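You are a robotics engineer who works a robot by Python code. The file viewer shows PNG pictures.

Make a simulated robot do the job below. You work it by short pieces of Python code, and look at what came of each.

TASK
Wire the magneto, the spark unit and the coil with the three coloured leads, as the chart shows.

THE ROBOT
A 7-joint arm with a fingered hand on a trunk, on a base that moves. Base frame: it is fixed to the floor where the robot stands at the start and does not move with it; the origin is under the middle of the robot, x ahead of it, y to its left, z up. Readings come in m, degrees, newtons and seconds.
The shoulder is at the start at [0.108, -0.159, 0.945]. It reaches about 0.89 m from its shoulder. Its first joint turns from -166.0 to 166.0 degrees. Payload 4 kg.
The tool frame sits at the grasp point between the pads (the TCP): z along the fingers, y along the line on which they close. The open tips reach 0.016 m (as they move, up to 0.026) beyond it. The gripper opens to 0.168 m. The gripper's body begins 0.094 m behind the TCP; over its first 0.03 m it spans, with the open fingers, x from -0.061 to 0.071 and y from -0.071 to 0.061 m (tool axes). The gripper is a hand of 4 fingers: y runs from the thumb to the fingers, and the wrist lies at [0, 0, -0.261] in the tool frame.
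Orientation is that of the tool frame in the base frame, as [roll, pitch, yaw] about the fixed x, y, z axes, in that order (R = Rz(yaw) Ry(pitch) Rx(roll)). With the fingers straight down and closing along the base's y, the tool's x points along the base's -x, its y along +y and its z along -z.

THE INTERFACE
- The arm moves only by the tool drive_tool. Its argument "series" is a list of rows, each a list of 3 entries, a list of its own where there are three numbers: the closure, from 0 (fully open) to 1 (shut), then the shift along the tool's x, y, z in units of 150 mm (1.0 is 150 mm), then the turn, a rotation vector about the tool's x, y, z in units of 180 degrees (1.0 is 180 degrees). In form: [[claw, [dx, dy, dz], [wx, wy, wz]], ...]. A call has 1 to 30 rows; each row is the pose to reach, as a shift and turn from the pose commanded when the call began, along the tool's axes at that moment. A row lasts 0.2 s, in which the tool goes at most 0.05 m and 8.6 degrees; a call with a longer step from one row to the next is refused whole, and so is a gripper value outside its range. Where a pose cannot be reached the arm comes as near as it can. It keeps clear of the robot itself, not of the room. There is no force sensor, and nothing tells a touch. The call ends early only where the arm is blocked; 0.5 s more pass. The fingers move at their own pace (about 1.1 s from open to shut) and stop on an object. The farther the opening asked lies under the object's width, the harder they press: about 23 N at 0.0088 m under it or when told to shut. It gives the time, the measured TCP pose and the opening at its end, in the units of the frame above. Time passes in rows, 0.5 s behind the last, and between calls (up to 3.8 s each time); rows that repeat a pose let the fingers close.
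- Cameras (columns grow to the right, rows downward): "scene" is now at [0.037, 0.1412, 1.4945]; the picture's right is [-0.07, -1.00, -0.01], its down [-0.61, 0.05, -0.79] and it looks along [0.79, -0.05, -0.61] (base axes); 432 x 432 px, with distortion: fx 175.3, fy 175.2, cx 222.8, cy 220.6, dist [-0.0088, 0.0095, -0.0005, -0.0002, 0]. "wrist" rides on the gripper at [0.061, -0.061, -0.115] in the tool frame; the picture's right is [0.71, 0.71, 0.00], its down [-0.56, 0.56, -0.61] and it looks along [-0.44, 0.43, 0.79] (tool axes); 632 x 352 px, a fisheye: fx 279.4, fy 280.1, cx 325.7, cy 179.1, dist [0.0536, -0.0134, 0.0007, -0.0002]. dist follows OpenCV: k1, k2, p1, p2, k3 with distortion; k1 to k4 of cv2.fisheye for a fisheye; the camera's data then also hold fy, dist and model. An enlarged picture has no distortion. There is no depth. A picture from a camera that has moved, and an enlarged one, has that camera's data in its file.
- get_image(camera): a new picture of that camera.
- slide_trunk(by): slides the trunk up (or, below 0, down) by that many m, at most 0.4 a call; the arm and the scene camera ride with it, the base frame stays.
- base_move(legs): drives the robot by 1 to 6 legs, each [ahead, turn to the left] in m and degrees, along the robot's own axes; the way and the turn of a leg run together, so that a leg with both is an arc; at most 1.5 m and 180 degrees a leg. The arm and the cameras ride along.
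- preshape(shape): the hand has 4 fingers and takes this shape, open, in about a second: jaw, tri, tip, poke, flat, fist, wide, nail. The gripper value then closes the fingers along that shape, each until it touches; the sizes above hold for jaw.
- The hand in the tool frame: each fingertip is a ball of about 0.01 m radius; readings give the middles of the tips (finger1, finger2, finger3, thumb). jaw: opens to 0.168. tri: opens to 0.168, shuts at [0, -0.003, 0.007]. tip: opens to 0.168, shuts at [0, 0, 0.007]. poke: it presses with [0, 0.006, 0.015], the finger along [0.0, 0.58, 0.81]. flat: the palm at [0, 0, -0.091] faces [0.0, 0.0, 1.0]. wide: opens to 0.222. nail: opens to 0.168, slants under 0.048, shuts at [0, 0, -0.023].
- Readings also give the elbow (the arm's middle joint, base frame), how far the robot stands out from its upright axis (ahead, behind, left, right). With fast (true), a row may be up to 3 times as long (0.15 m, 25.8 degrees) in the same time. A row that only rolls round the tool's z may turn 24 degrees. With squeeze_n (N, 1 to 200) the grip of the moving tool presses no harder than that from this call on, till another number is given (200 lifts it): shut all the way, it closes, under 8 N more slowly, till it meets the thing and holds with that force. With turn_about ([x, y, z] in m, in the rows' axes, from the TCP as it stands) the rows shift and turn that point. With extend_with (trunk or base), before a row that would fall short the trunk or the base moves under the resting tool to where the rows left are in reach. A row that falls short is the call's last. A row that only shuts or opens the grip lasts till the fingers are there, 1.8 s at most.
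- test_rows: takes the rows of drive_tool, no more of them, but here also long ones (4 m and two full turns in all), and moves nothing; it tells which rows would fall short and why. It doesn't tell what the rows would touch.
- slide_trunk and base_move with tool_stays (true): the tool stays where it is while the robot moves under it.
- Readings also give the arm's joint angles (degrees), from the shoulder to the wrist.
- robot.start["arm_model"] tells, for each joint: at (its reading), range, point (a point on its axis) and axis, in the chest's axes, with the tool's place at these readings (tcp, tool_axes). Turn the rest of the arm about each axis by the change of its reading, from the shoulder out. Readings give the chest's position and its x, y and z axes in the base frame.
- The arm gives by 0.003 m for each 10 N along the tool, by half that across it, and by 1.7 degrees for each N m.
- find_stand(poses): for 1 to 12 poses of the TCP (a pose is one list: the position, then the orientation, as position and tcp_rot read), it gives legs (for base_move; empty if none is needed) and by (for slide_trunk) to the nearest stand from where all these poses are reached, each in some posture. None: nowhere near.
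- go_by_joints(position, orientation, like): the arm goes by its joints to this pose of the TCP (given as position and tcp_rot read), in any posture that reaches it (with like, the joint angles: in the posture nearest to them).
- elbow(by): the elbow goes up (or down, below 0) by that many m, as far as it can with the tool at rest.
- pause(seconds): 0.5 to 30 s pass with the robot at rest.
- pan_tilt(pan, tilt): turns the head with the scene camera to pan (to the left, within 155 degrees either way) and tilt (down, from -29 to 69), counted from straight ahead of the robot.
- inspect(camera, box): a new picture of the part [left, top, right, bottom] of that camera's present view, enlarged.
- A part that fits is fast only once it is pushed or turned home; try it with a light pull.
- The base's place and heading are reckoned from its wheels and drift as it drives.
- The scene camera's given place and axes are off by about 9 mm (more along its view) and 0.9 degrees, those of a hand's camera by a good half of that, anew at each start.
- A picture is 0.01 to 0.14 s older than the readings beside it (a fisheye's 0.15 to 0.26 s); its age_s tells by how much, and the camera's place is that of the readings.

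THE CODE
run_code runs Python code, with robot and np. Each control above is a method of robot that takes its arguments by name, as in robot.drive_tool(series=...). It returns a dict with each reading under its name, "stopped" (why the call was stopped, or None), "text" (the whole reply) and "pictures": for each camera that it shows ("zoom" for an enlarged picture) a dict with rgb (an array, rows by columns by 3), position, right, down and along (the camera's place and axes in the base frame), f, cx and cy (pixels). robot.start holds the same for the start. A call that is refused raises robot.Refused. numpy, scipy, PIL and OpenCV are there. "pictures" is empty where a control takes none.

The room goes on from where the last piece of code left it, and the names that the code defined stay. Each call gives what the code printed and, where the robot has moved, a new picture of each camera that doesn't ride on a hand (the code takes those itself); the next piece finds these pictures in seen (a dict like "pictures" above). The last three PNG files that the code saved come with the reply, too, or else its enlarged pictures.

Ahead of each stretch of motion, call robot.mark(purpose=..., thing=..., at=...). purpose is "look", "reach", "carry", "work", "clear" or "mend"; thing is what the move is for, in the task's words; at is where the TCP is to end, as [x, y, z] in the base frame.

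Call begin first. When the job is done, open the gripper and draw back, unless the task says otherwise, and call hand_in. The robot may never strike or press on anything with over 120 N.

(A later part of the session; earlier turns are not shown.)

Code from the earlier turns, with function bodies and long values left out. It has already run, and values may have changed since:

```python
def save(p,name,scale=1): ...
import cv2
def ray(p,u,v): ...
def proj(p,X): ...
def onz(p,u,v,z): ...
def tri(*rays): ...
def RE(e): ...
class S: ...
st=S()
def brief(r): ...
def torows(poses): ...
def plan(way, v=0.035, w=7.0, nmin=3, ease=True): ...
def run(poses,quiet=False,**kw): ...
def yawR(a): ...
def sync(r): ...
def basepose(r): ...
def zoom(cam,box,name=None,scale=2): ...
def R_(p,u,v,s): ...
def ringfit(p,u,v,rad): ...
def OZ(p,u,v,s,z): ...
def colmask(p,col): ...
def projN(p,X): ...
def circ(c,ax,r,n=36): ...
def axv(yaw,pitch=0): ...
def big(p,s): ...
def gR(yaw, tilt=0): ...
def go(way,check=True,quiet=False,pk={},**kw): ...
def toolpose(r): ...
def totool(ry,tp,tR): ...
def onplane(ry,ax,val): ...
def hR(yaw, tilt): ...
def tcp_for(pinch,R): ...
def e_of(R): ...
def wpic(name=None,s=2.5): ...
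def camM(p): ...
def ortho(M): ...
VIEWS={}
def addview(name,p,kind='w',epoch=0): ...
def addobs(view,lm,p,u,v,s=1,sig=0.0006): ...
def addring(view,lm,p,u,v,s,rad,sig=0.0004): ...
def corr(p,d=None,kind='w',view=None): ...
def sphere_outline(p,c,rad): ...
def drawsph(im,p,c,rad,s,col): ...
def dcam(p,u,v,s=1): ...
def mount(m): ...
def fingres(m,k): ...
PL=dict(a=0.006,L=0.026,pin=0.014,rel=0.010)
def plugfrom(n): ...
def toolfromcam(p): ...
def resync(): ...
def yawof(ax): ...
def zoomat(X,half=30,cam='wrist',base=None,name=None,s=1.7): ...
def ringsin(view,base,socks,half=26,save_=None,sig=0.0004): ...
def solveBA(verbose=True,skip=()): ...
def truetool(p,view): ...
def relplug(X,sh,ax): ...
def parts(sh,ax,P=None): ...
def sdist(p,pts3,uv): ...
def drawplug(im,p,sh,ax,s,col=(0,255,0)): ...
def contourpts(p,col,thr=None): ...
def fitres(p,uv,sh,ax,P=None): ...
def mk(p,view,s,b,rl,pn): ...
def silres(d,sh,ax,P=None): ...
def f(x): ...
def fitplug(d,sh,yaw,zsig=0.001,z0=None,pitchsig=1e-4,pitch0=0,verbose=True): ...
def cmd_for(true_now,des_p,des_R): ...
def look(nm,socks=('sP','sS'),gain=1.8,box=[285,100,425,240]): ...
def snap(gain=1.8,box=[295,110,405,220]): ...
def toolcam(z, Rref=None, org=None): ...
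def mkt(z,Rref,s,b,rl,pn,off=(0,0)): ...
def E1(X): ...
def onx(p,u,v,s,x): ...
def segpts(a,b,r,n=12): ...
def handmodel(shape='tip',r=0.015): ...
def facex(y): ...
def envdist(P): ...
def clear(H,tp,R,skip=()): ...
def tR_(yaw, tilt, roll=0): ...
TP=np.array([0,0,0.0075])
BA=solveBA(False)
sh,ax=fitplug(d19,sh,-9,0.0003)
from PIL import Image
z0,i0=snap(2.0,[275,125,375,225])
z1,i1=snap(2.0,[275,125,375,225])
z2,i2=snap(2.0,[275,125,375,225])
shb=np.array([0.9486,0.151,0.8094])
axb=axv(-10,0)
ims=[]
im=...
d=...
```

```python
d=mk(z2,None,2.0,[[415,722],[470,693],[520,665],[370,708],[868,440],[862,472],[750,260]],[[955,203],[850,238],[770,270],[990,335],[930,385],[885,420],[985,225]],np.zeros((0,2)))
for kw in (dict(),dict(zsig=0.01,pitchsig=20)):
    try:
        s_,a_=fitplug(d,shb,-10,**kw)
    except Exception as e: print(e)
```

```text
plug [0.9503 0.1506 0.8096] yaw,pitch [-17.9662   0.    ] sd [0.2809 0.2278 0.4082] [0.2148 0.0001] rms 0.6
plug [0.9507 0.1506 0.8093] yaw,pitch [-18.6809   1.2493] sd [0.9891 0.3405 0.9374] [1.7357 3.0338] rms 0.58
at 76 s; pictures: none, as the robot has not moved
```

```python
sh,ax=np.array([0.9503,0.1506,0.8094]),axv(-18,0)
Rg=tR_(-23,1)
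pin=sh-ax*0.017; pin[2]=BA['zt']+0.0093
tp=pin-Rg.apply(TP)
print(tp, clear(handmodel('tip',0.018),tp,Rg,skip=('table',)))
robot.mark(purpose='mend',thing='blue lead plug',at=list(tp-[0,0,0.0]))
r=go([(tp+[0,0,0.009],Rg,0.895),(tp+[0,0,0.0085],Rg,0.895),(tp-[0,0,0.004],Rg,0.895)],pk=dict(v=0.005,w=5),squeeze_n=200)
z3,i3=snap(2.0,[275,125,375,225])
im=np.array(Image.fromarray(i3).resize((1264,1264),Image.LANCZOS)); drawplug(im,corr(z3),sh,ax,2); Image.fromarray(im).save('a.png')
w=wpic('b.png',2); print(toolfromcam(w)[0],toolfromcam(z3)[0])
```

```text
[0.934  0.1559 0.8201] (np.float64(1.4), 'sp')
t 78.2 pos [0.9337, 0.1557, 0.8193] rot [-180.0, 1.1, 156.7] w 0.019 stopped None
  q [47.3, -63.0, 35.6, 89.9, 0.9, 53.4, -63.6] elbow [0.6758, 0.1441, 1.2166] base [0.3505, 0.2887, -11.9] trunk [-0.508, 0.082]
  tips [[0.1239, 0.0, -0.0127], [0.0001, 0.0184, 0.0056], [-0.1243, 0.0007, -0.0131], [0.0002, -0.0184, 0.0066]]
  err mm [-0.3116 -0.2044  3.2425] deg [-0.0393 -0.0919 -0.3   ]
[0.9342 0.1546 0.8193] [0.9342 0.1546 0.8193]
at 78 s; pictures: scene, a.png, b.png
```

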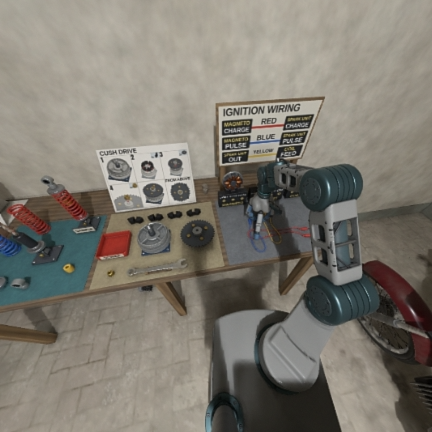

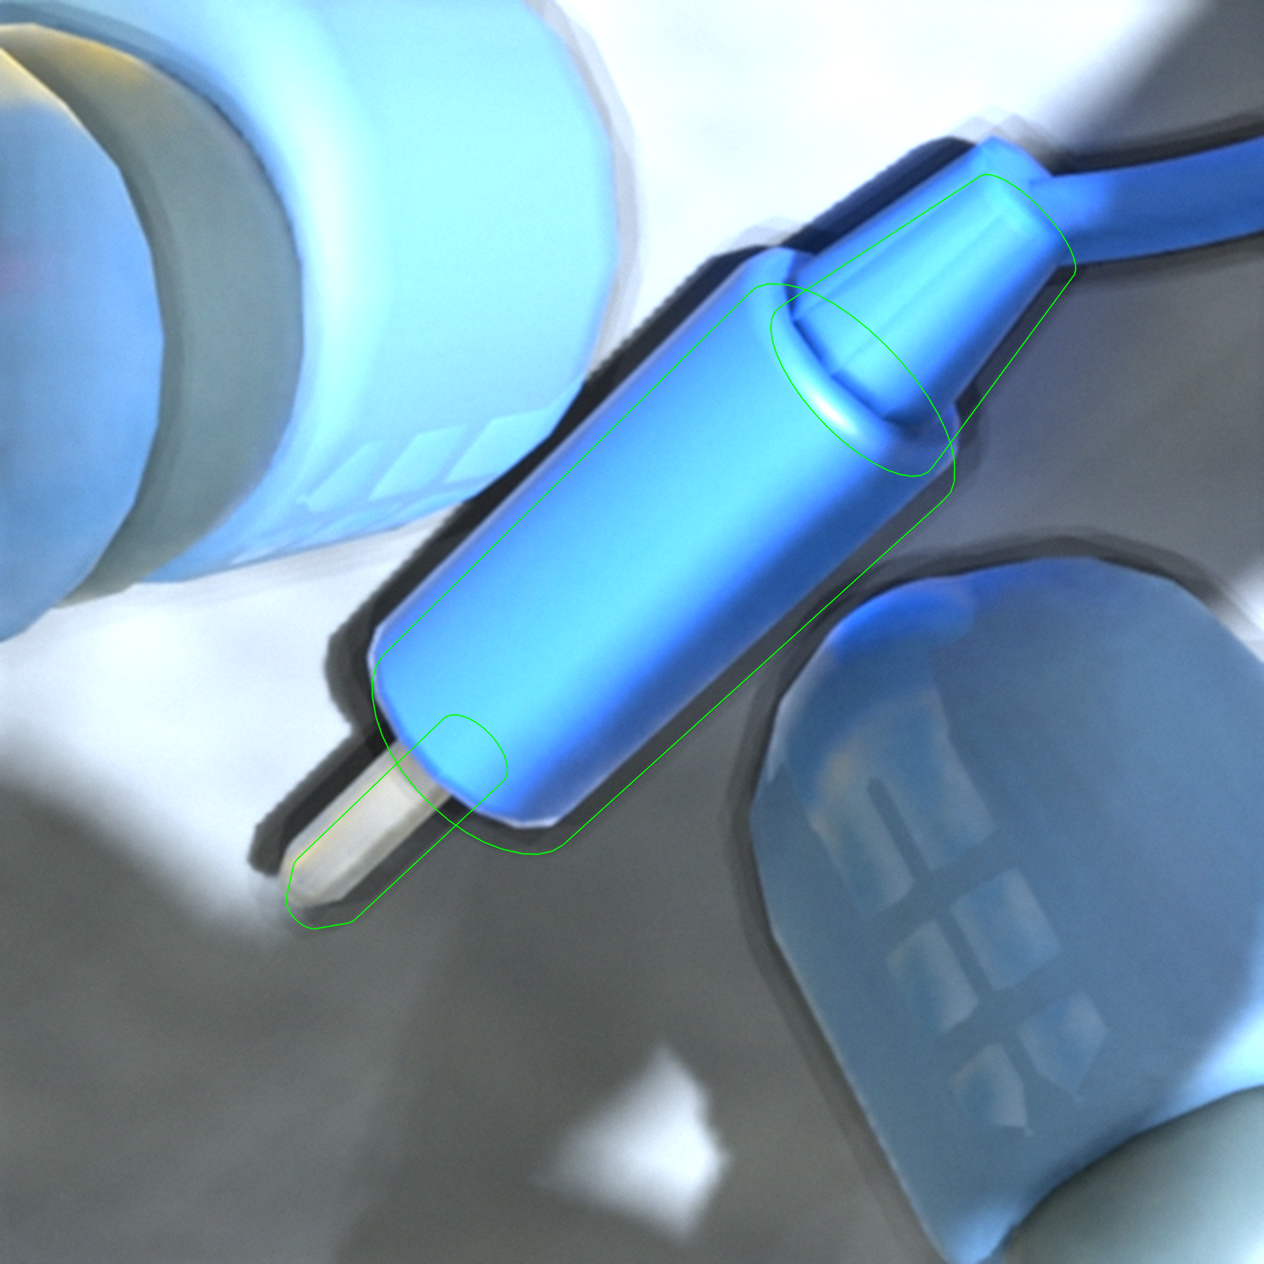

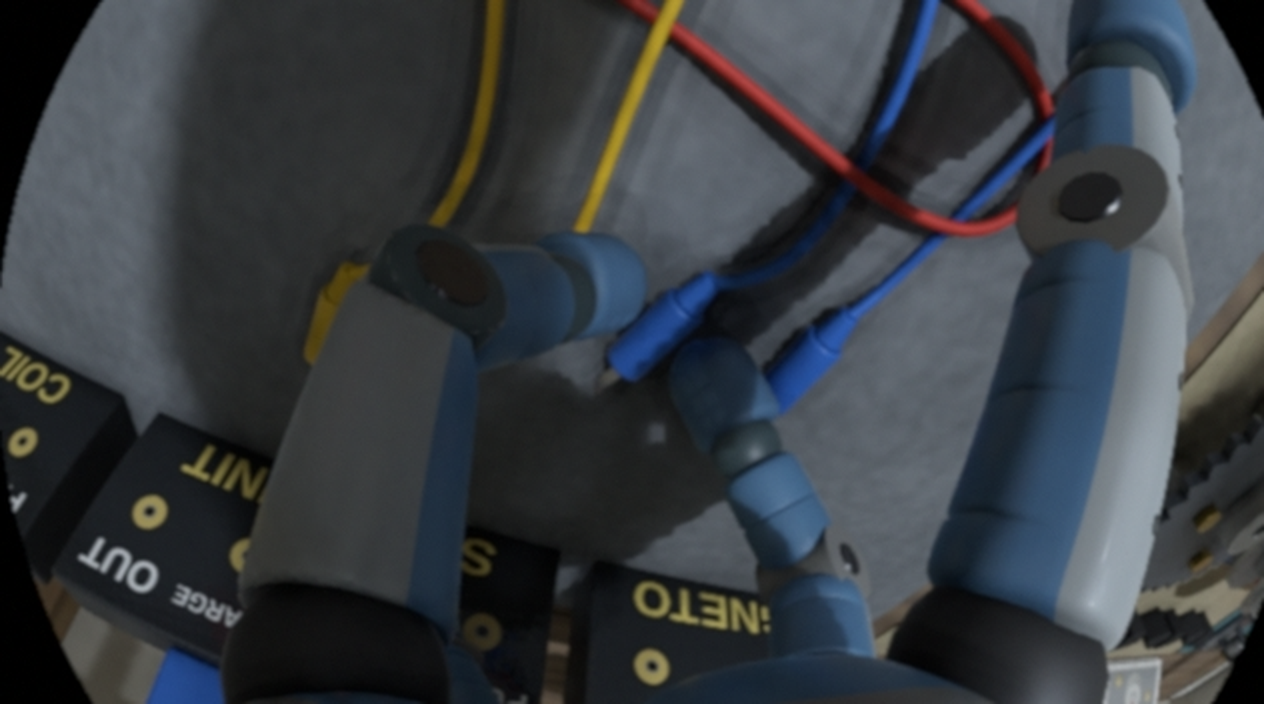

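```python
robot.mark(purpose='reach',thing='blue lead plug',at=list(tp))
r=run([(st.p,st.R,0.97),(st.p,st.R,0.97)],squeeze_n=5)
z4,i4=snap(1.6,[275,125,375,225])
Image.fromarray(i4).resize((1264,1264),Image.LANCZOS).save('a.png')
w=wpic('b.png',2); print(toolfromcam(w)[0])
```

```text
t 79.2 pos [0.9341, 0.1559, 0.8199] rot [179.7, 1.1, 156.9] w 0.0097 stopped None
  q [47.3, -62.8, 35.7, 89.8, 0.5, 53.5, -63.5] elbow [0.6758, 0.1441, 1.2166] base [0.3505, 0.2887, -11.8] trunk [-0.508, 0.082]
  tips [[0.1179, 0.0003, -0.0084], [0.0002, 0.0123, 0.0058], [-0.1181, 0.0001, -0.0074], [0.0001, -0.0116, 0.0058]]
  err mm [ 0.0884 -0.0044  3.8425] deg [ 0.2368 -0.2095 -0.0945]
[0.9346 0.1557 0.8184]
at 79 s; pictures: scene, a.png, b.png
```

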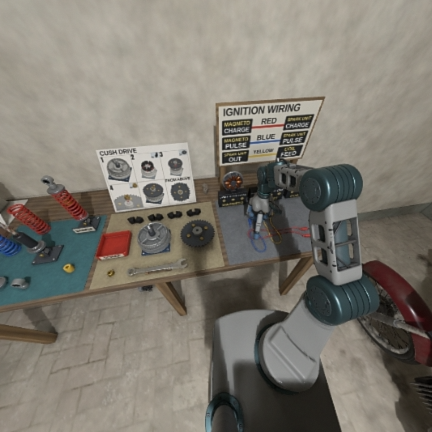

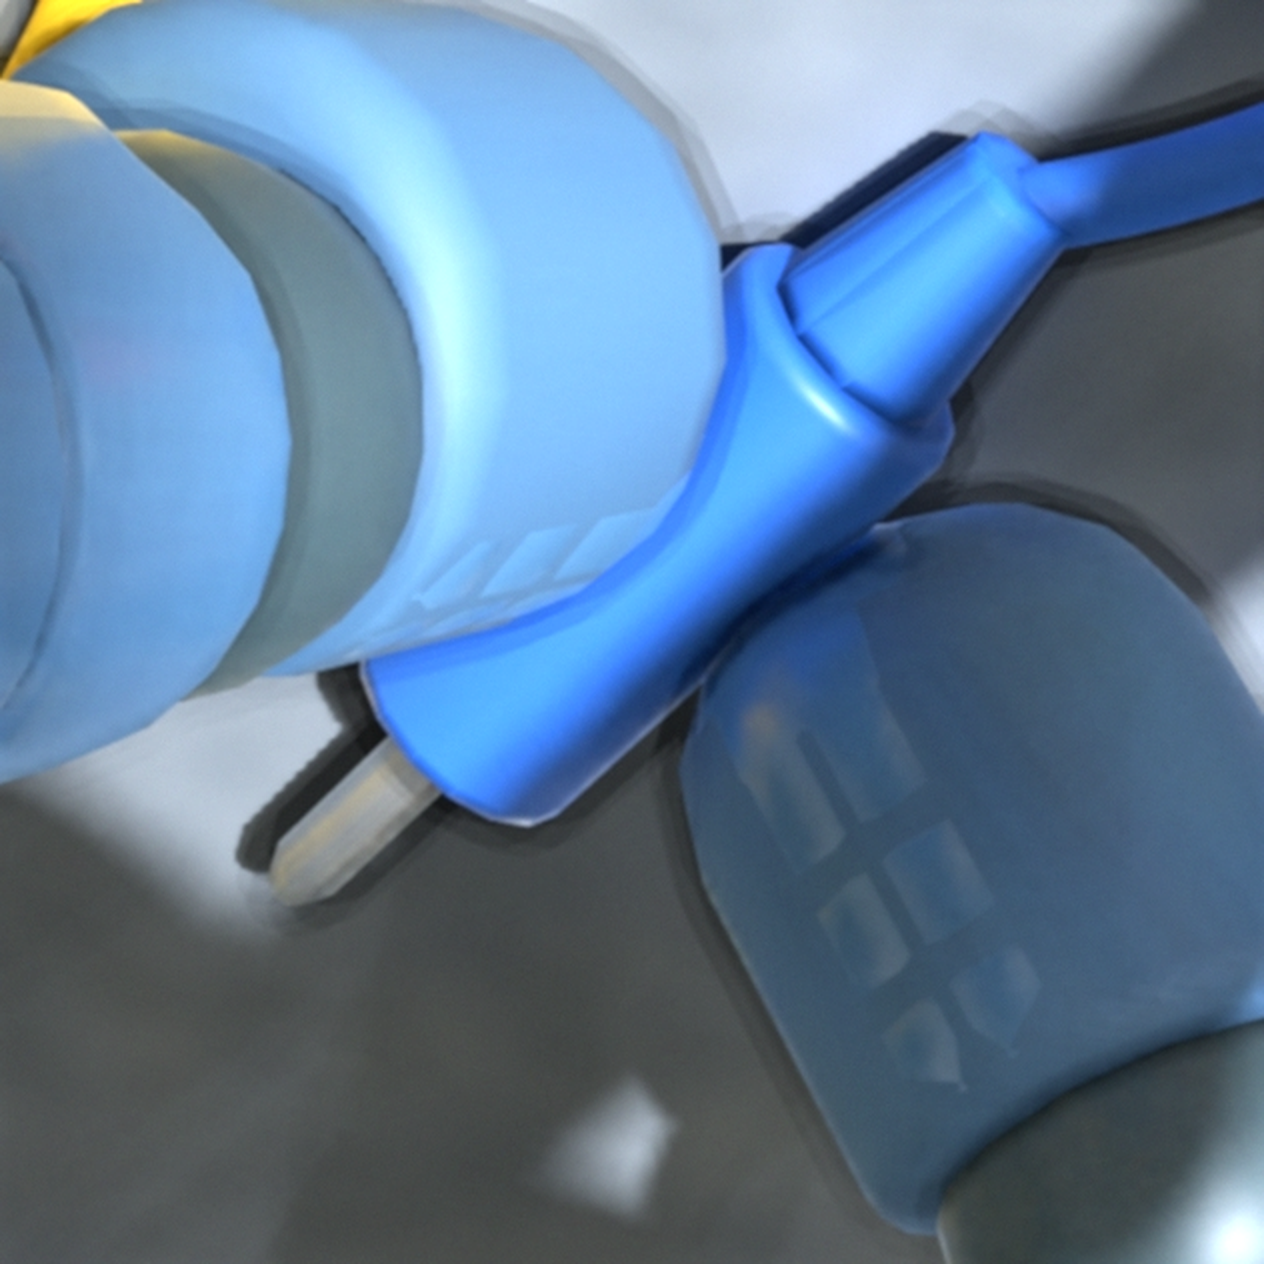

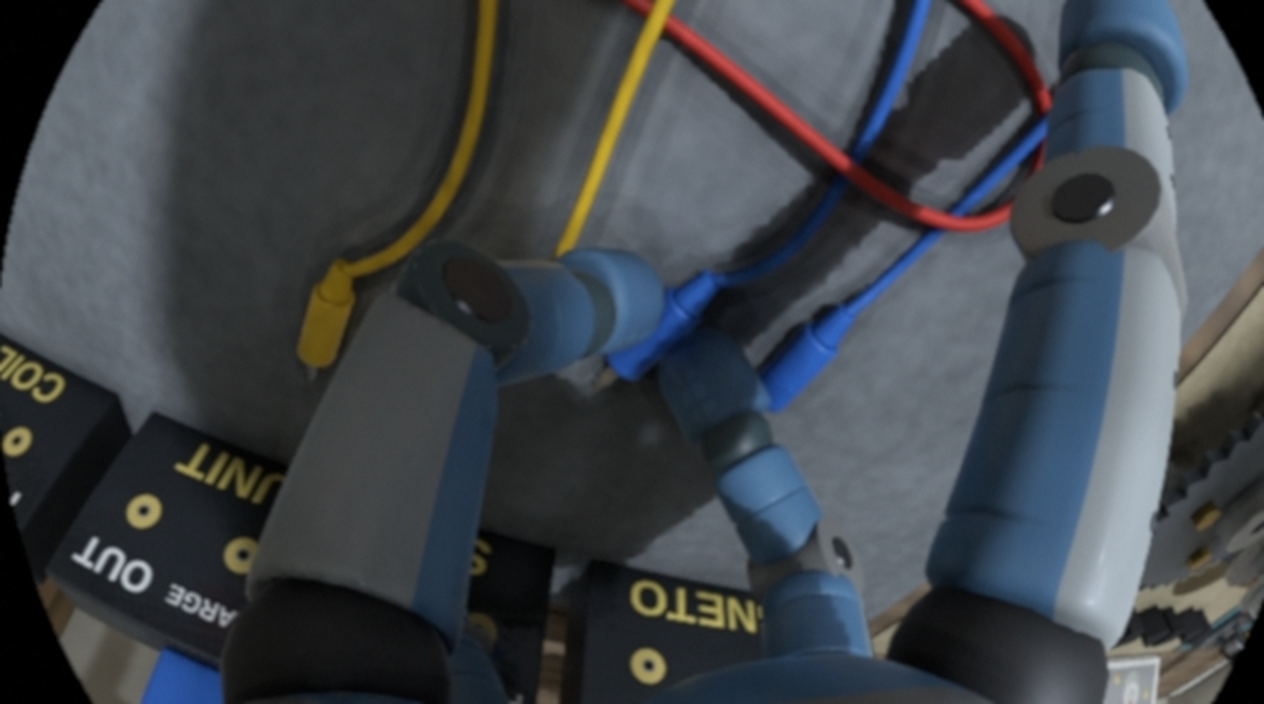

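```python
robot.mark(purpose='carry',thing='blue lead plug',at=list(tp+[0,0,0.008]))
r=run([(st.p+[0,0,0.004],st.R,st.c),(st.p+[0,0,0.012],st.R,st.c)])
ims=[i4]
for k in range(3):
    z,i=snap(1.6,[275,125,375,225]); ims.append(i); print(z.get('age_s'))
z5=z
Image.fromarray(np.vstack([np.hstack(ims[:2]),np.hstack(ims[2:])])).save('a.png')
```

```text
t 80.1 pos [0.9348, 0.155, 0.8282] rot [-179.9, 0.9, 156.8] w 0.008 stopped None
  q [47.0, -62.5, 34.7, 89.5, 0.8, 55.0, -63.8] elbow [0.6739, 0.1428, 1.2189] base [0.3505, 0.2887, -11.9] trunk [-0.508, 0.082]
  tips [[0.1149, 0.0005, -0.0055], [-0.0001, 0.011, 0.0054], [-0.1153, 0.0001, -0.0062], [0.0001, -0.0116, 0.0058]]
  err mm [ 0.7884 -0.9044  0.1425] deg [-0.0527  0.1312 -0.2017]
0.192
0.192
0.192
at 80 s; pictures: scene, a.png
```

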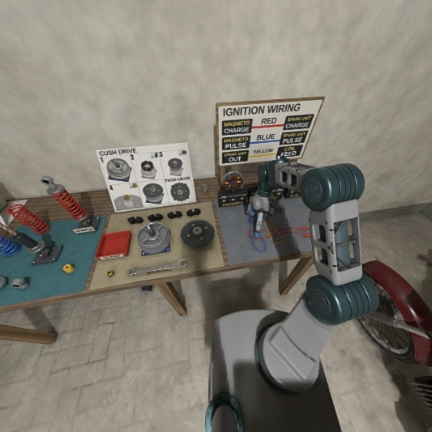

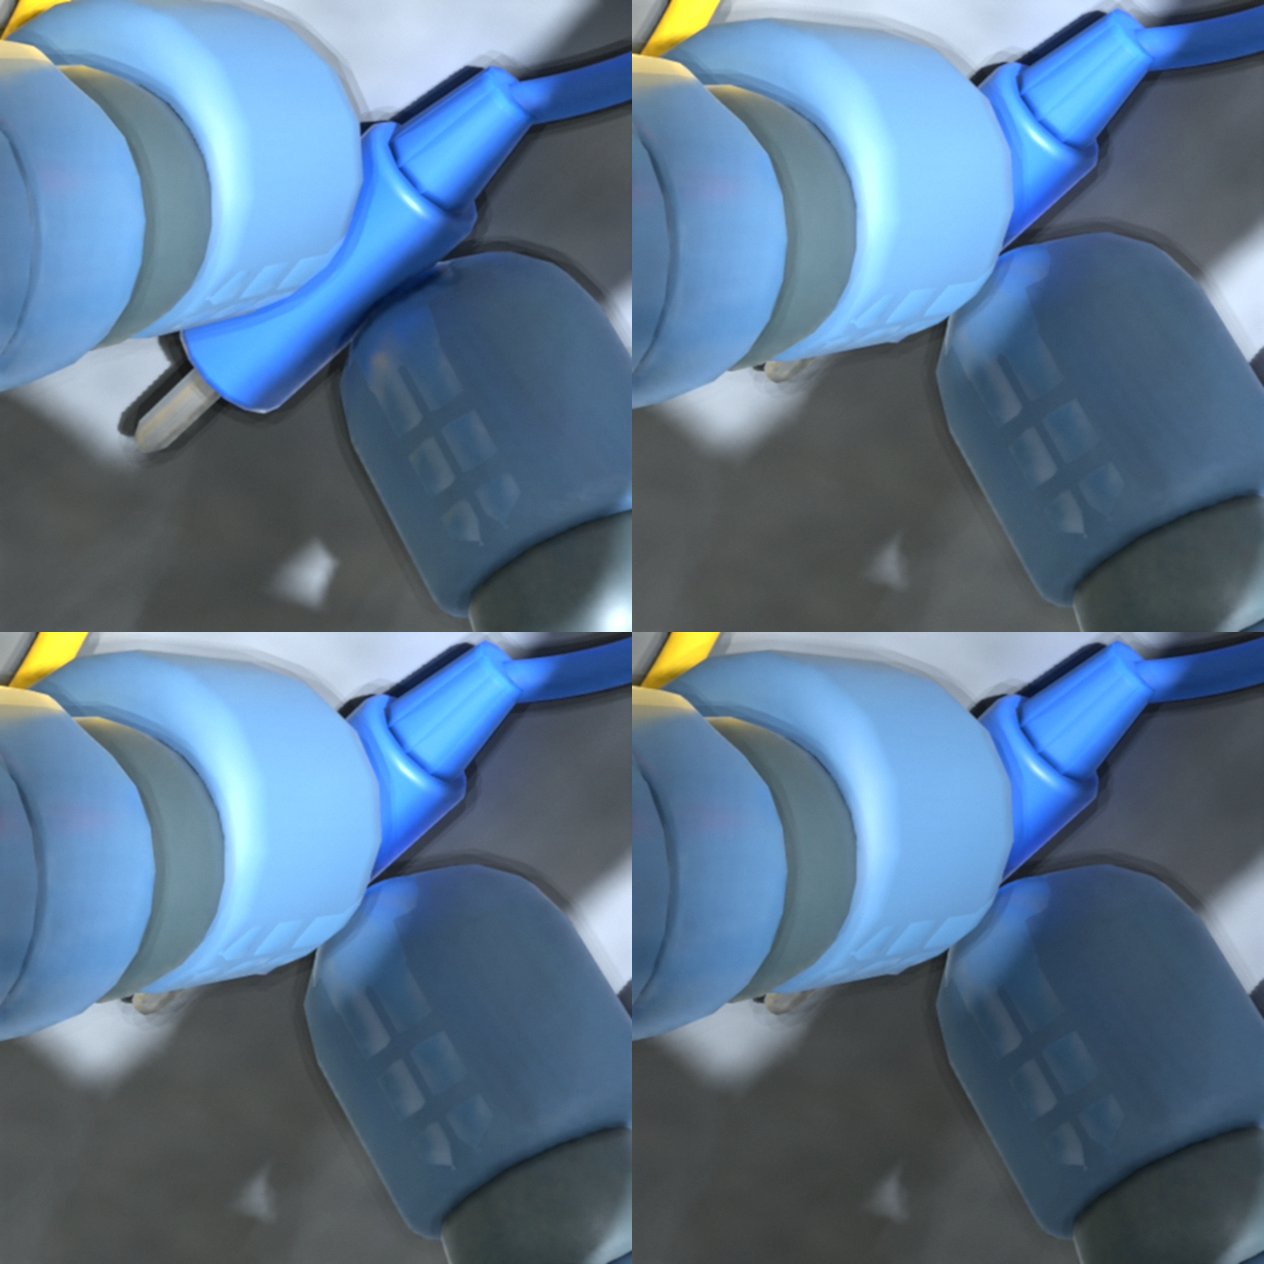

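```python
r=robot.pause(seconds=0.5); brief(r); print(r['text'])
print(PL, z4['f'])
z6,i6=snap(1.6,[275,125,375,225])
def drawball(im,c,X,rad,s,col=(255,0,0)):
    uv=(projN(c,X)+.5)*s-.5; D=np.linalg.norm(X-c['position']); cv2.circle(im,tuple(int(x) for x in uv),int(c['f']*rad/D*s),col,1,cv2.LINE_AA); cv2.drawMarker(im,tuple(int(x) for x in uv),col,cv2.MARKER_CROSS,10)
ims=[]
for z,i,tips in ((z3,i3,[[0,0.0184,0.0056],[0,-0.0184,0.0066]]),(z4,i4,[[0,0.0123,0.0058],[0,-0.0116,0.0058]]),(z6,i6,[r['fingertips'][1],r['fingertips'][3]])):
    im=i.copy(); c=corr(z); tp_,R_t=truetool(z,None)
    for t in tips: drawball(im,c,tp_+R_t.apply(t),0.01,1)
    ims.append(im)
Image.fromarray(np.hstack(ims)).save('a.png')
```

```text
t 80.7 pos [0.9349, 0.1552, 0.8287] rot [-179.9, 0.9, 156.8] w 0.0084 stopped None
  q [46.9, -62.5, 34.6, 89.5, 0.8, 55.1, -63.8] elbow [0.6739, 0.1428, 1.2189] base [0.3505, 0.2887, -11.9] trunk [-0.508, 0.082]
  tips [[0.1186, -0.0001, -0.0086], [-0.0002, 0.0074, 0.0045], [-0.1209, -0.0003, -0.0093], [-0.0001, -0.0084, 0.0051]]
  err mm [ 0.8884 -0.7044  0.6425] deg [-0.0527  0.1312 -0.2017]
clock: 80.7
position: [0.9349, 0.1552, 0.8287]
tcp_rot: [-179.9, 0.9, 156.8]
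width: 0.0084
shape: tip
fingertips: [[0.1186, -0.0001, -0.0086], [-0.0002, 0.0074, 0.0045], [-0.1209, -0.0003, -0.0093], [-0.0001, -0.0084, 0.0051]]
joint angles: [46.9, -62.5, 34.6, 89.5, 0.8, 55.1, -63.8]
elbow: [0.6739, 0.1428, 1.2189]
trunk travel left (down, up): [-0.508, 0.082]
robot x, y, heading: [0.3505, 0.2887, -11.9]
stands out: [0.73, 0.261, 0.267, 0.267]
chest position: [0.3519, 0.2844, 1.0244]
chest axes: [[0.9787, -0.2055, -0.0001], [0.2055, 0.9787, 0.0], [0.0001, 0.0, 1.0]]
head pan, tilt: [0.1, 50.1]
{'a': np.float64(0.00588152870550011), 'L': np.float64(0.025646676984291423), 'pin': np.float64(0.013316656813043117), 'rel': np.float64(0.010234463728471128), 'ch': np.float64(0.0002629340857218077), 'r1': np.float64(0.004592880984351045), 'r2': np.float64(0.0027318189267205003)} 1731.4
at 81 s; pictures: scene, a.png
```

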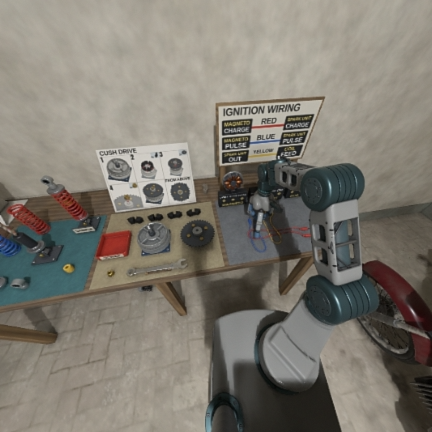

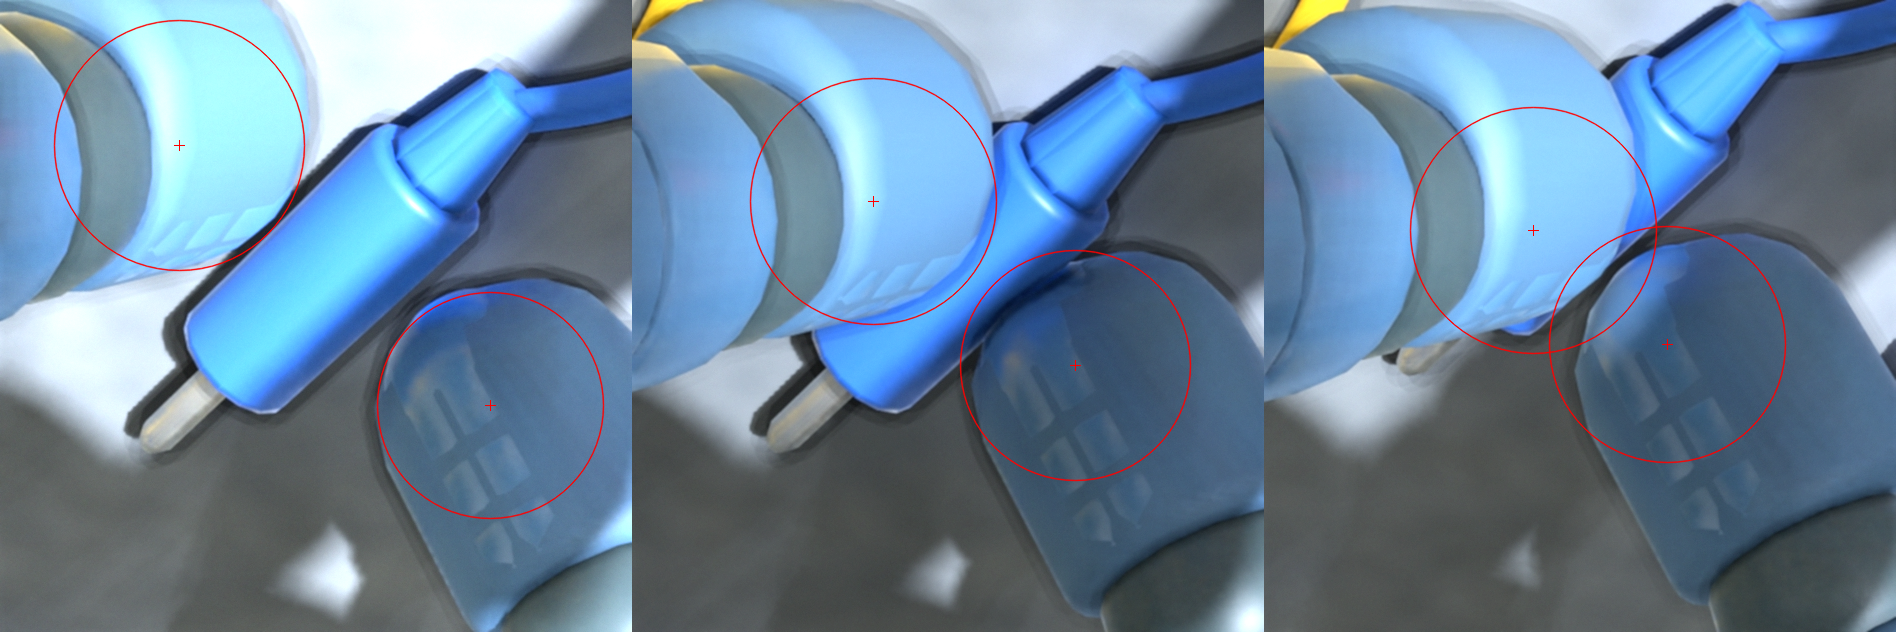

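```python
ims=[]
for k in range(4):
    r=robot.pause(seconds=0.5); print(r['clock'],r['width'],r['fingertips'])
    g=robot.inspect(camera='wrist',box=[275,125,375,225]); print('   ',g.get('clock'),g.get('width'),g.get('fingertips'))
    z=g['pictures']['zoom']; ims.append(np.clip(z['rgb']*1.6,0,255).astype(np.uint8))
Image.fromarray(np.vstack([np.hstack(ims[:2]),np.hstack(ims[2:])])).save('a.png')
```

```text
81.2 0.0083 [[0.1095, 0.0, -0.0007], [-0.0002, 0.0074, 0.0045], [-0.1088, -0.0002, -0.0012], [-0.0001, -0.0084, 0.0051]]
    None None None
81.7 0.0083 [[0.1045, 0.0004, 0.0015], [-0.0002, 0.0074, 0.0045], [-0.1051, -0.0001, 0.0003], [-0.0001, -0.0084, 0.0051]]
    None None None
82.2 0.0083 [[0.1023, -0.0005, 0.0027], [-0.0002, 0.0074, 0.0045], [-0.1021, 0.0, 0.0021], [-0.0001, -0.0084, 0.0051]]
    None None None
82.7 0.0083 [[0.1023, -0.0005, 0.0027], [-0.0002, 0.0074, 0.0045], [-0.1024, -0.0001, 0.0026], [-0.0001, -0.0084, 0.0051]]
    None None None
at 83 s; pictures: scene, a.png
```

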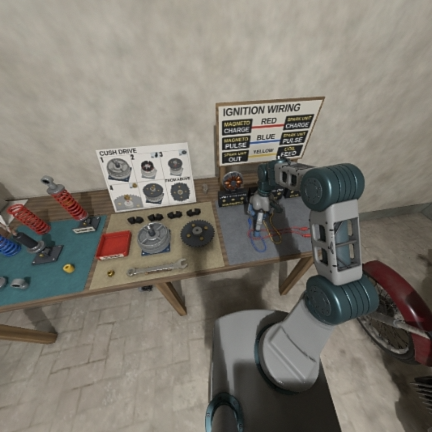

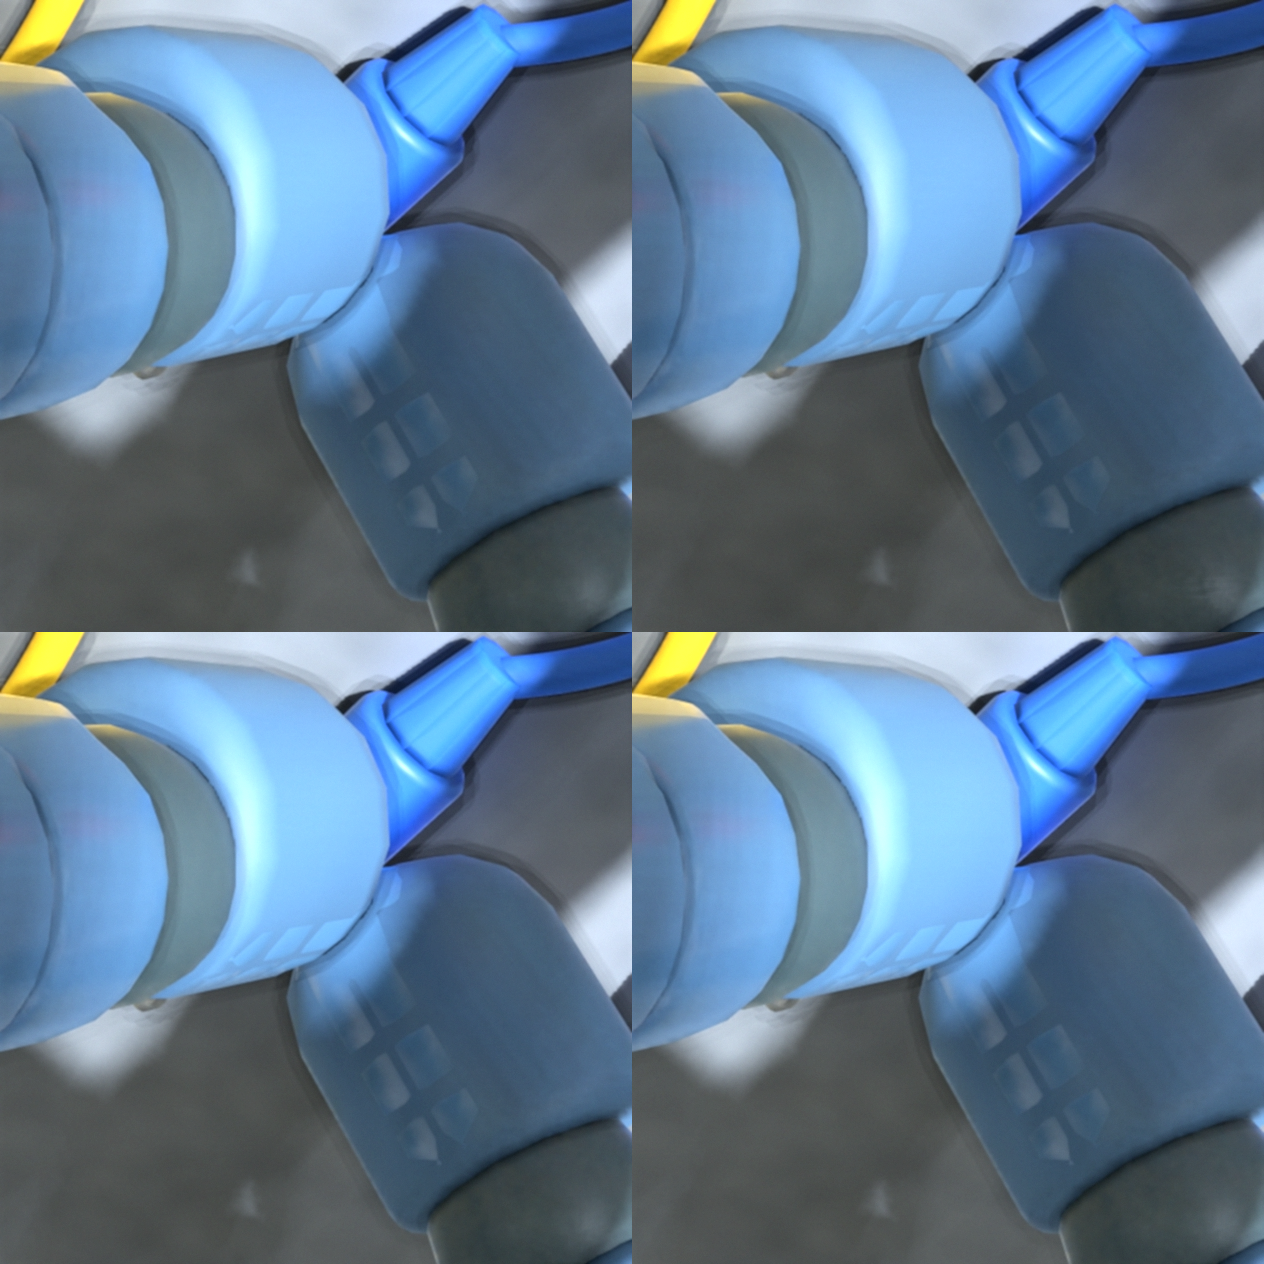

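```python
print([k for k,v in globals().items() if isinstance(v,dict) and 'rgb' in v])
print({k:(v['pos'].round(3).tolist(),v['kind'],v['epoch']) for k,v in VIEWS.items()})
zs_=zoom('scene',[205,175,335,275],'a.png',3)
print(zs_['rgb'].shape)
save(robot.start['pictures']['scene'],'b.png',2.5)
```

```text
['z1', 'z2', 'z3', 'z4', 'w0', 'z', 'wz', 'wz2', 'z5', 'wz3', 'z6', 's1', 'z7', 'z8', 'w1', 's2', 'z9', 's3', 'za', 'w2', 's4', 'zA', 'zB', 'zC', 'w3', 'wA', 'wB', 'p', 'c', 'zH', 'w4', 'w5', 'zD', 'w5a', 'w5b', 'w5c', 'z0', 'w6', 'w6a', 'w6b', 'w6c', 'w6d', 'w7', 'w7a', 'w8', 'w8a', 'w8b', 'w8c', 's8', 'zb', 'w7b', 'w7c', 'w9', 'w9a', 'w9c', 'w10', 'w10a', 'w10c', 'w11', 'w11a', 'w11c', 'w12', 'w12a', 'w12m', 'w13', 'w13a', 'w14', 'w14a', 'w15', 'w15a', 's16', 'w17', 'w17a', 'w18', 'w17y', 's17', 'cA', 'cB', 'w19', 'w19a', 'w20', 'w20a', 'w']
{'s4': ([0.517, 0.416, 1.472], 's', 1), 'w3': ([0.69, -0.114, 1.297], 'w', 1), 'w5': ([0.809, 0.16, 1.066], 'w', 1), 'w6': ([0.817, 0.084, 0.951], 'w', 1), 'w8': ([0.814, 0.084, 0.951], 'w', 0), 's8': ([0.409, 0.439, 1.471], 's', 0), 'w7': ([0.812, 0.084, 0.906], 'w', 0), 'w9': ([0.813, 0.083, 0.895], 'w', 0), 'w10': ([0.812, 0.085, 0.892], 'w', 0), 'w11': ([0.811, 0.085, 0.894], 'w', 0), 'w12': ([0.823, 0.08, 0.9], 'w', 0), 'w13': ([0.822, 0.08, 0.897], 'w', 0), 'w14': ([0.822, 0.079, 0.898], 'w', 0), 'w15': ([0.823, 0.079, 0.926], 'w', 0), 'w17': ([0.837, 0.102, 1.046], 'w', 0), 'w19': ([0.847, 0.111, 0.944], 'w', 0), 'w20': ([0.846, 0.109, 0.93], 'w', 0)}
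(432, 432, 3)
at 83 s; pictures: a.png, b.png
```

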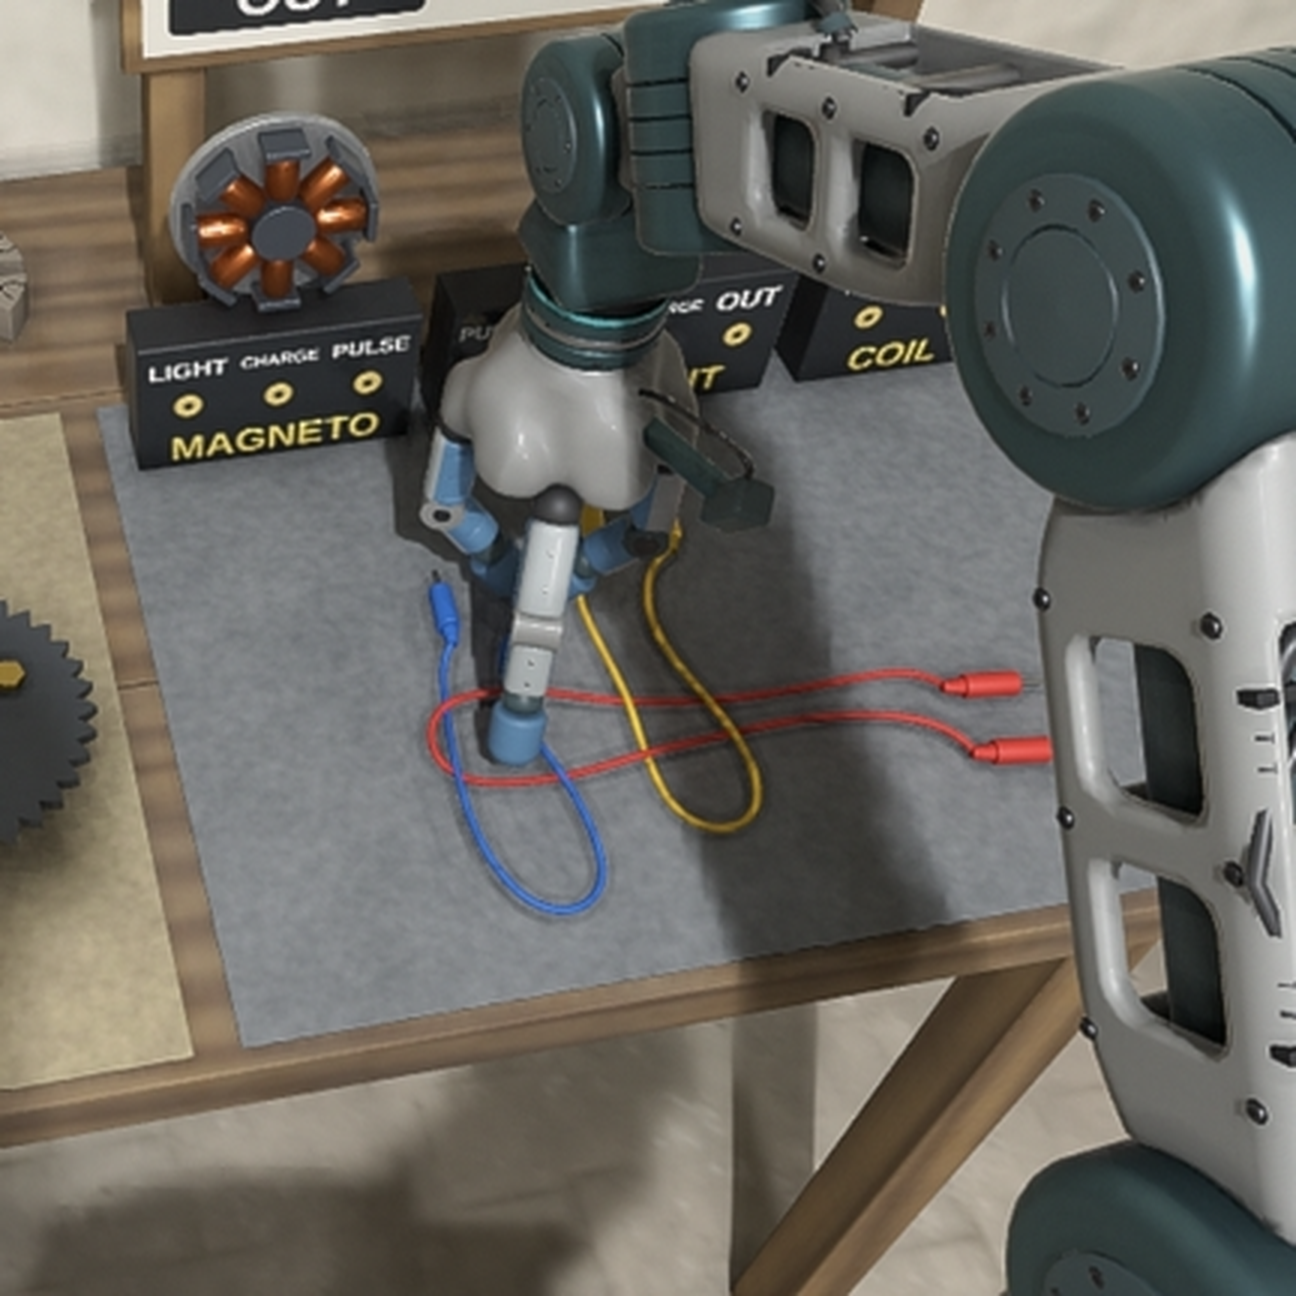

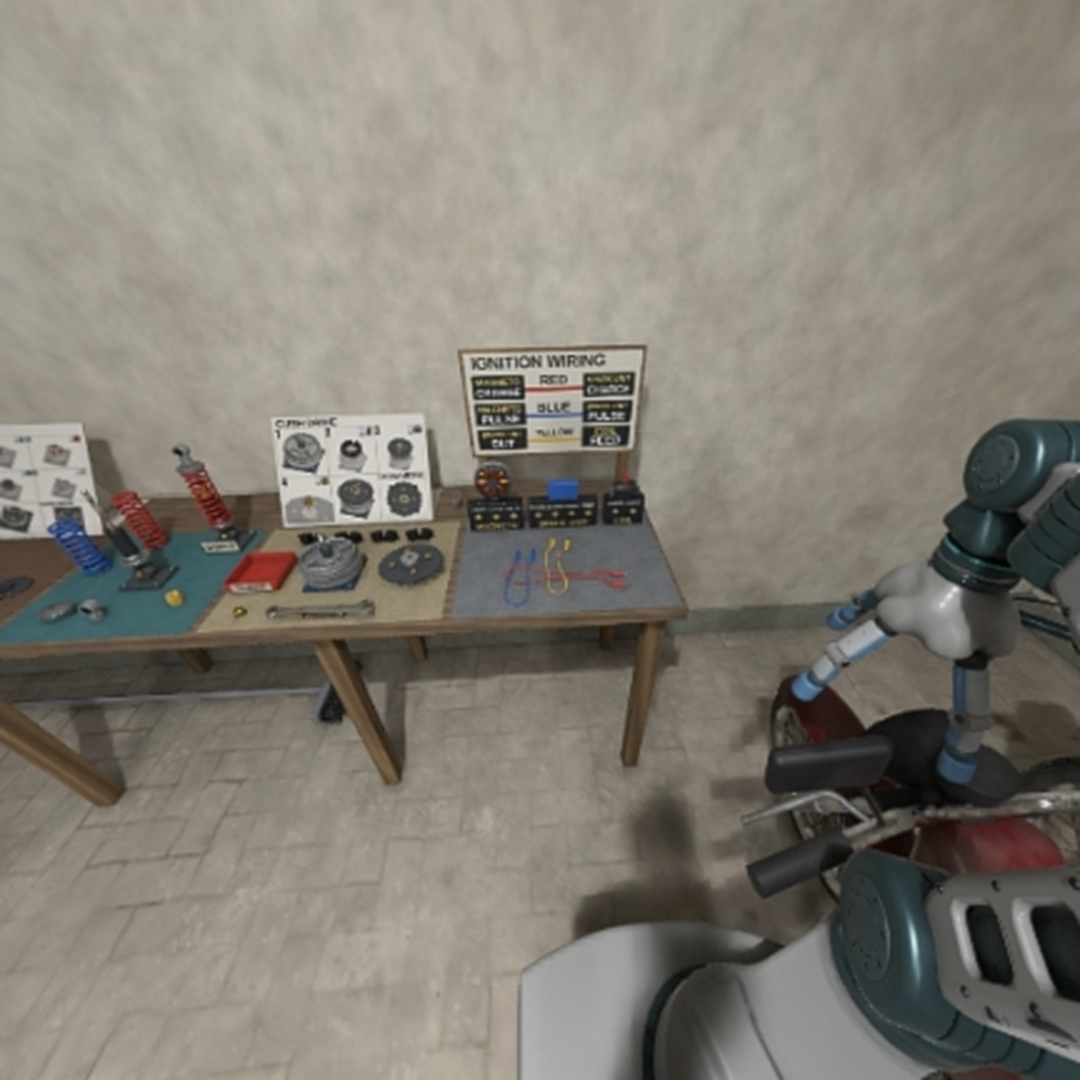

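```python
Rg=tR_(-22,0.3); tp=pin-Rg.apply(TP)+np.array([0.0,-0.0003,0])
robot.mark(purpose='mend',thing='blue lead plug',at=list(tp))
r=go([(tp+[0,0,0.008],Rg,0.895),(tp+[0,0,0.007],Rg,0.895),(tp-[0,0,0.003],Rg,0.895)],pk=dict(v=0.005,w=5),squeeze_n=200)
ims=[snap(1.6,[275,125,375,225])[1]]
r=run([(st.p,st.R,1.0)],squeeze_n=3); ims.append(snap(1.6,[275,125,375,225])[1])
for k in range(2):
    r=robot.pause(seconds=0.8); print(r['clock'],r['position'],r['width'],r['fingertips']); z7_,i=snap(1.6,[275,125,375,225]); ims.append(i)
imsA=ims
Image.fromarray(np.vstack([np.hstack(ims[:2]),np.hstack(ims[2:])])).save('a.png')
```

```text
t 84.1 pos [0.9335, 0.1557, 0.8199] rot [-179.9, 0.5, 157.7] w 0.0164 stopped None
  q [46.7, -62.1, 35.8, 89.5, 0.5, 54.3, -64.7] elbow [0.6762, 0.1434, 1.2174] base [0.3505, 0.2887, -11.9] trunk [-0.508, 0.082]
  tips [[0.1236, 0.0, -0.0132], [-0.0004, 0.0178, 0.007], [-0.1229, 0.0001, -0.0104], [0.0, -0.0182, 0.0066]]
  err mm [-0.5956  0.132   2.8414] deg [-0.168  -0.1475 -0.3007]
t 84.9 pos [0.9351, 0.1572, 0.8215] rot [179.7, 0.6, 157.8] w 0.0057 stopped None
  q [46.8, -62.1, 35.7, 89.5, 0.1, 54.3, -64.2] elbow [0.6766, 0.142, 1.2195] base [0.3505, 0.2887, -11.8] trunk [-0.508, 0.082]
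  tips [[0.1236, 0.0, -0.0132], [-0.0002, 0.0137, 0.0077], [-0.1215, 0.0001, -0.011], [-0.0001, -0.0141, 0.0066]]
  err mm [1.0044 1.632  4.4414] deg [ 0.1651 -0.3908 -0.1976]
85.8 [0.9352, 0.1551, 0.8197] 0.007 [[0.1137, -0.0003, -0.0045], [0.0001, 0.0128, 0.0066], [-0.1126, 0.0001, -0.003], [0.0009, -0.0121, 0.006]]
86.5 [0.9352, 0.1551, 0.8197] 0.007 [[0.1111, 0.0, -0.0031], [0.0001, 0.0128, 0.0066], [-0.1123, -0.0001, -0.0033], [0.0009, -0.0121, 0.006]]
at 87 s; pictures: scene, a.png
```

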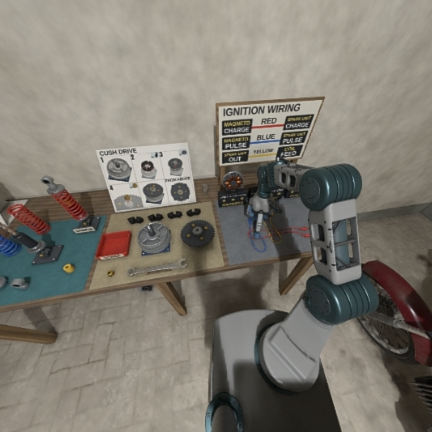

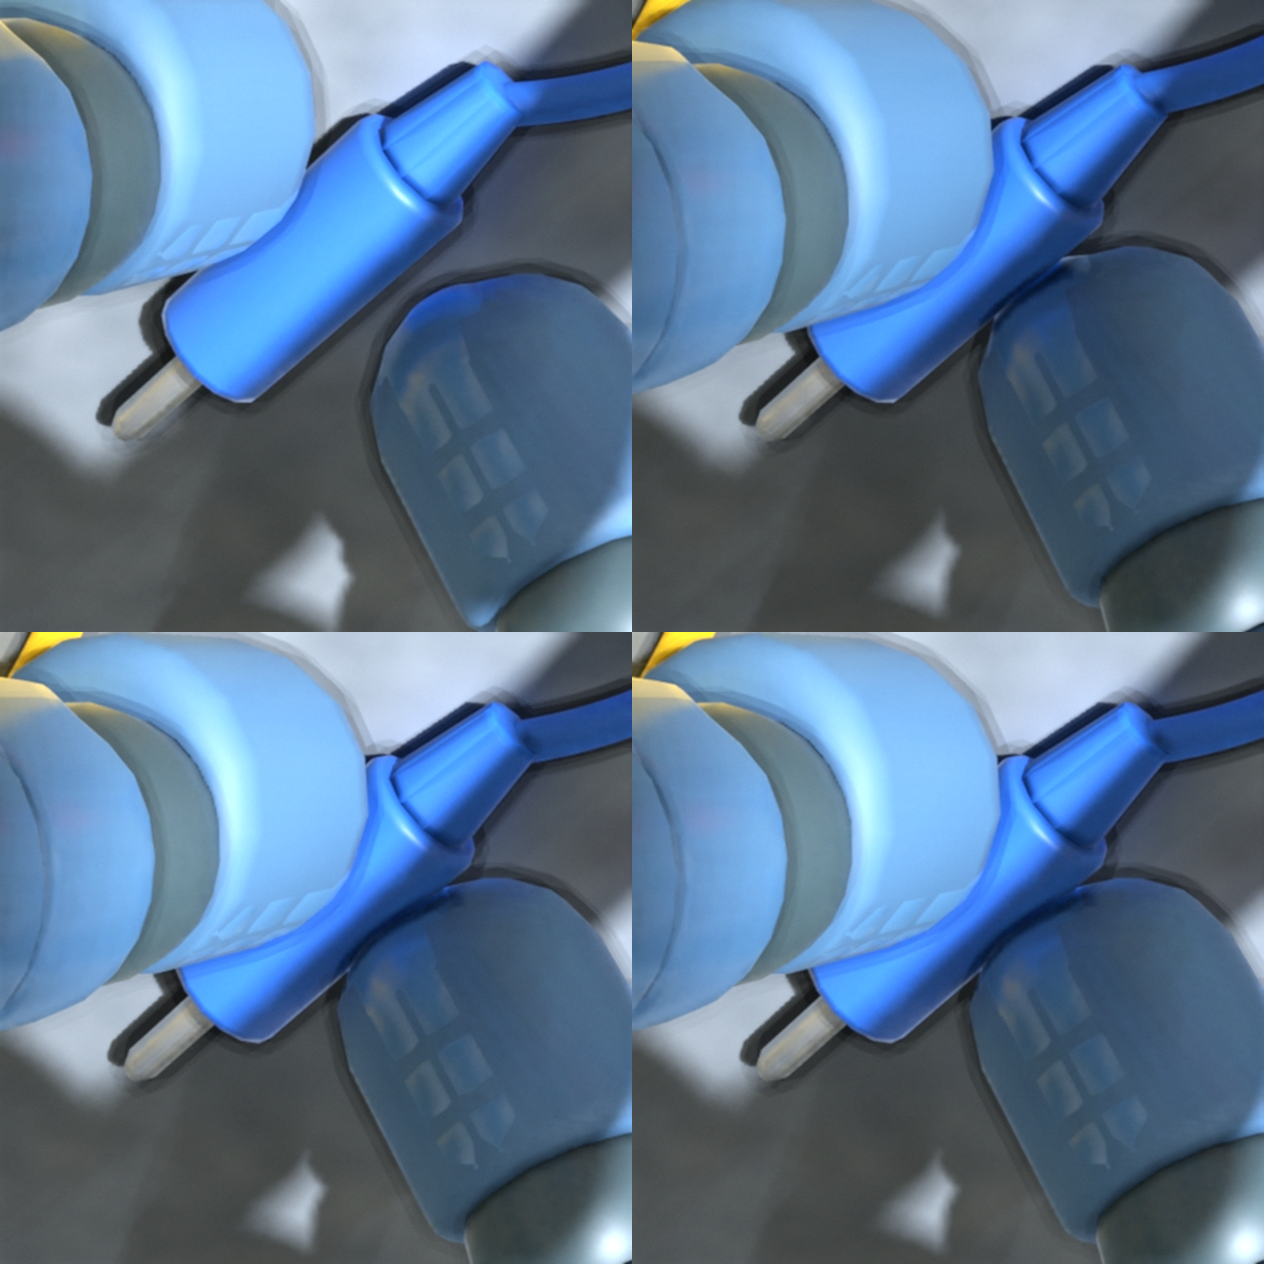

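```python
robot.mark(purpose='carry',thing='blue lead plug',at=list(tp+[0,0,0.006]))
ims=[imsA[-1]]; zz=[z7_]
for dz in (0.0045,0.002,0.002):
    r=run([(st.p+[0,0,dz/2],st.R,1.0),(st.p+[0,0,dz],st.R,1.0)],quiet=True); print(r['clock'],r['position'],r['width'],r['fingertips'])
    z,i=snap(1.6,[275,125,375,225]); ims.append(i); zz.append(z)
imsB=ims
Image.fromarray(np.vstack([np.hstack(ims[:2]),np.hstack(ims[2:])])).save('a.png')
```

```text
87.4 [0.9343, 0.1555, 0.8228] 0.006 [[0.1111, 0.0, -0.0031], [-0.0001, 0.0107, 0.0062], [-0.1123, -0.0001, -0.0033], [0.0006, -0.0113, 0.0059]]
88.2 [0.9339, 0.1557, 0.8237] 0.0058 [[0.1111, 0.0, -0.0031], [0.0, 0.0099, 0.0061], [-0.1107, -0.0001, -0.0031], [0.0002, -0.0086, 0.0049]]
89.0 [0.934, 0.1542, 0.8259] 0.0 [[0.1205, 0.0006, -0.0091], [-0.0001, 0.0088, 0.0068], [-0.1195, 0.0002, -0.0087], [-0.0008, -0.0093, 0.007]]
at 89 s; pictures: scene, a.png
```

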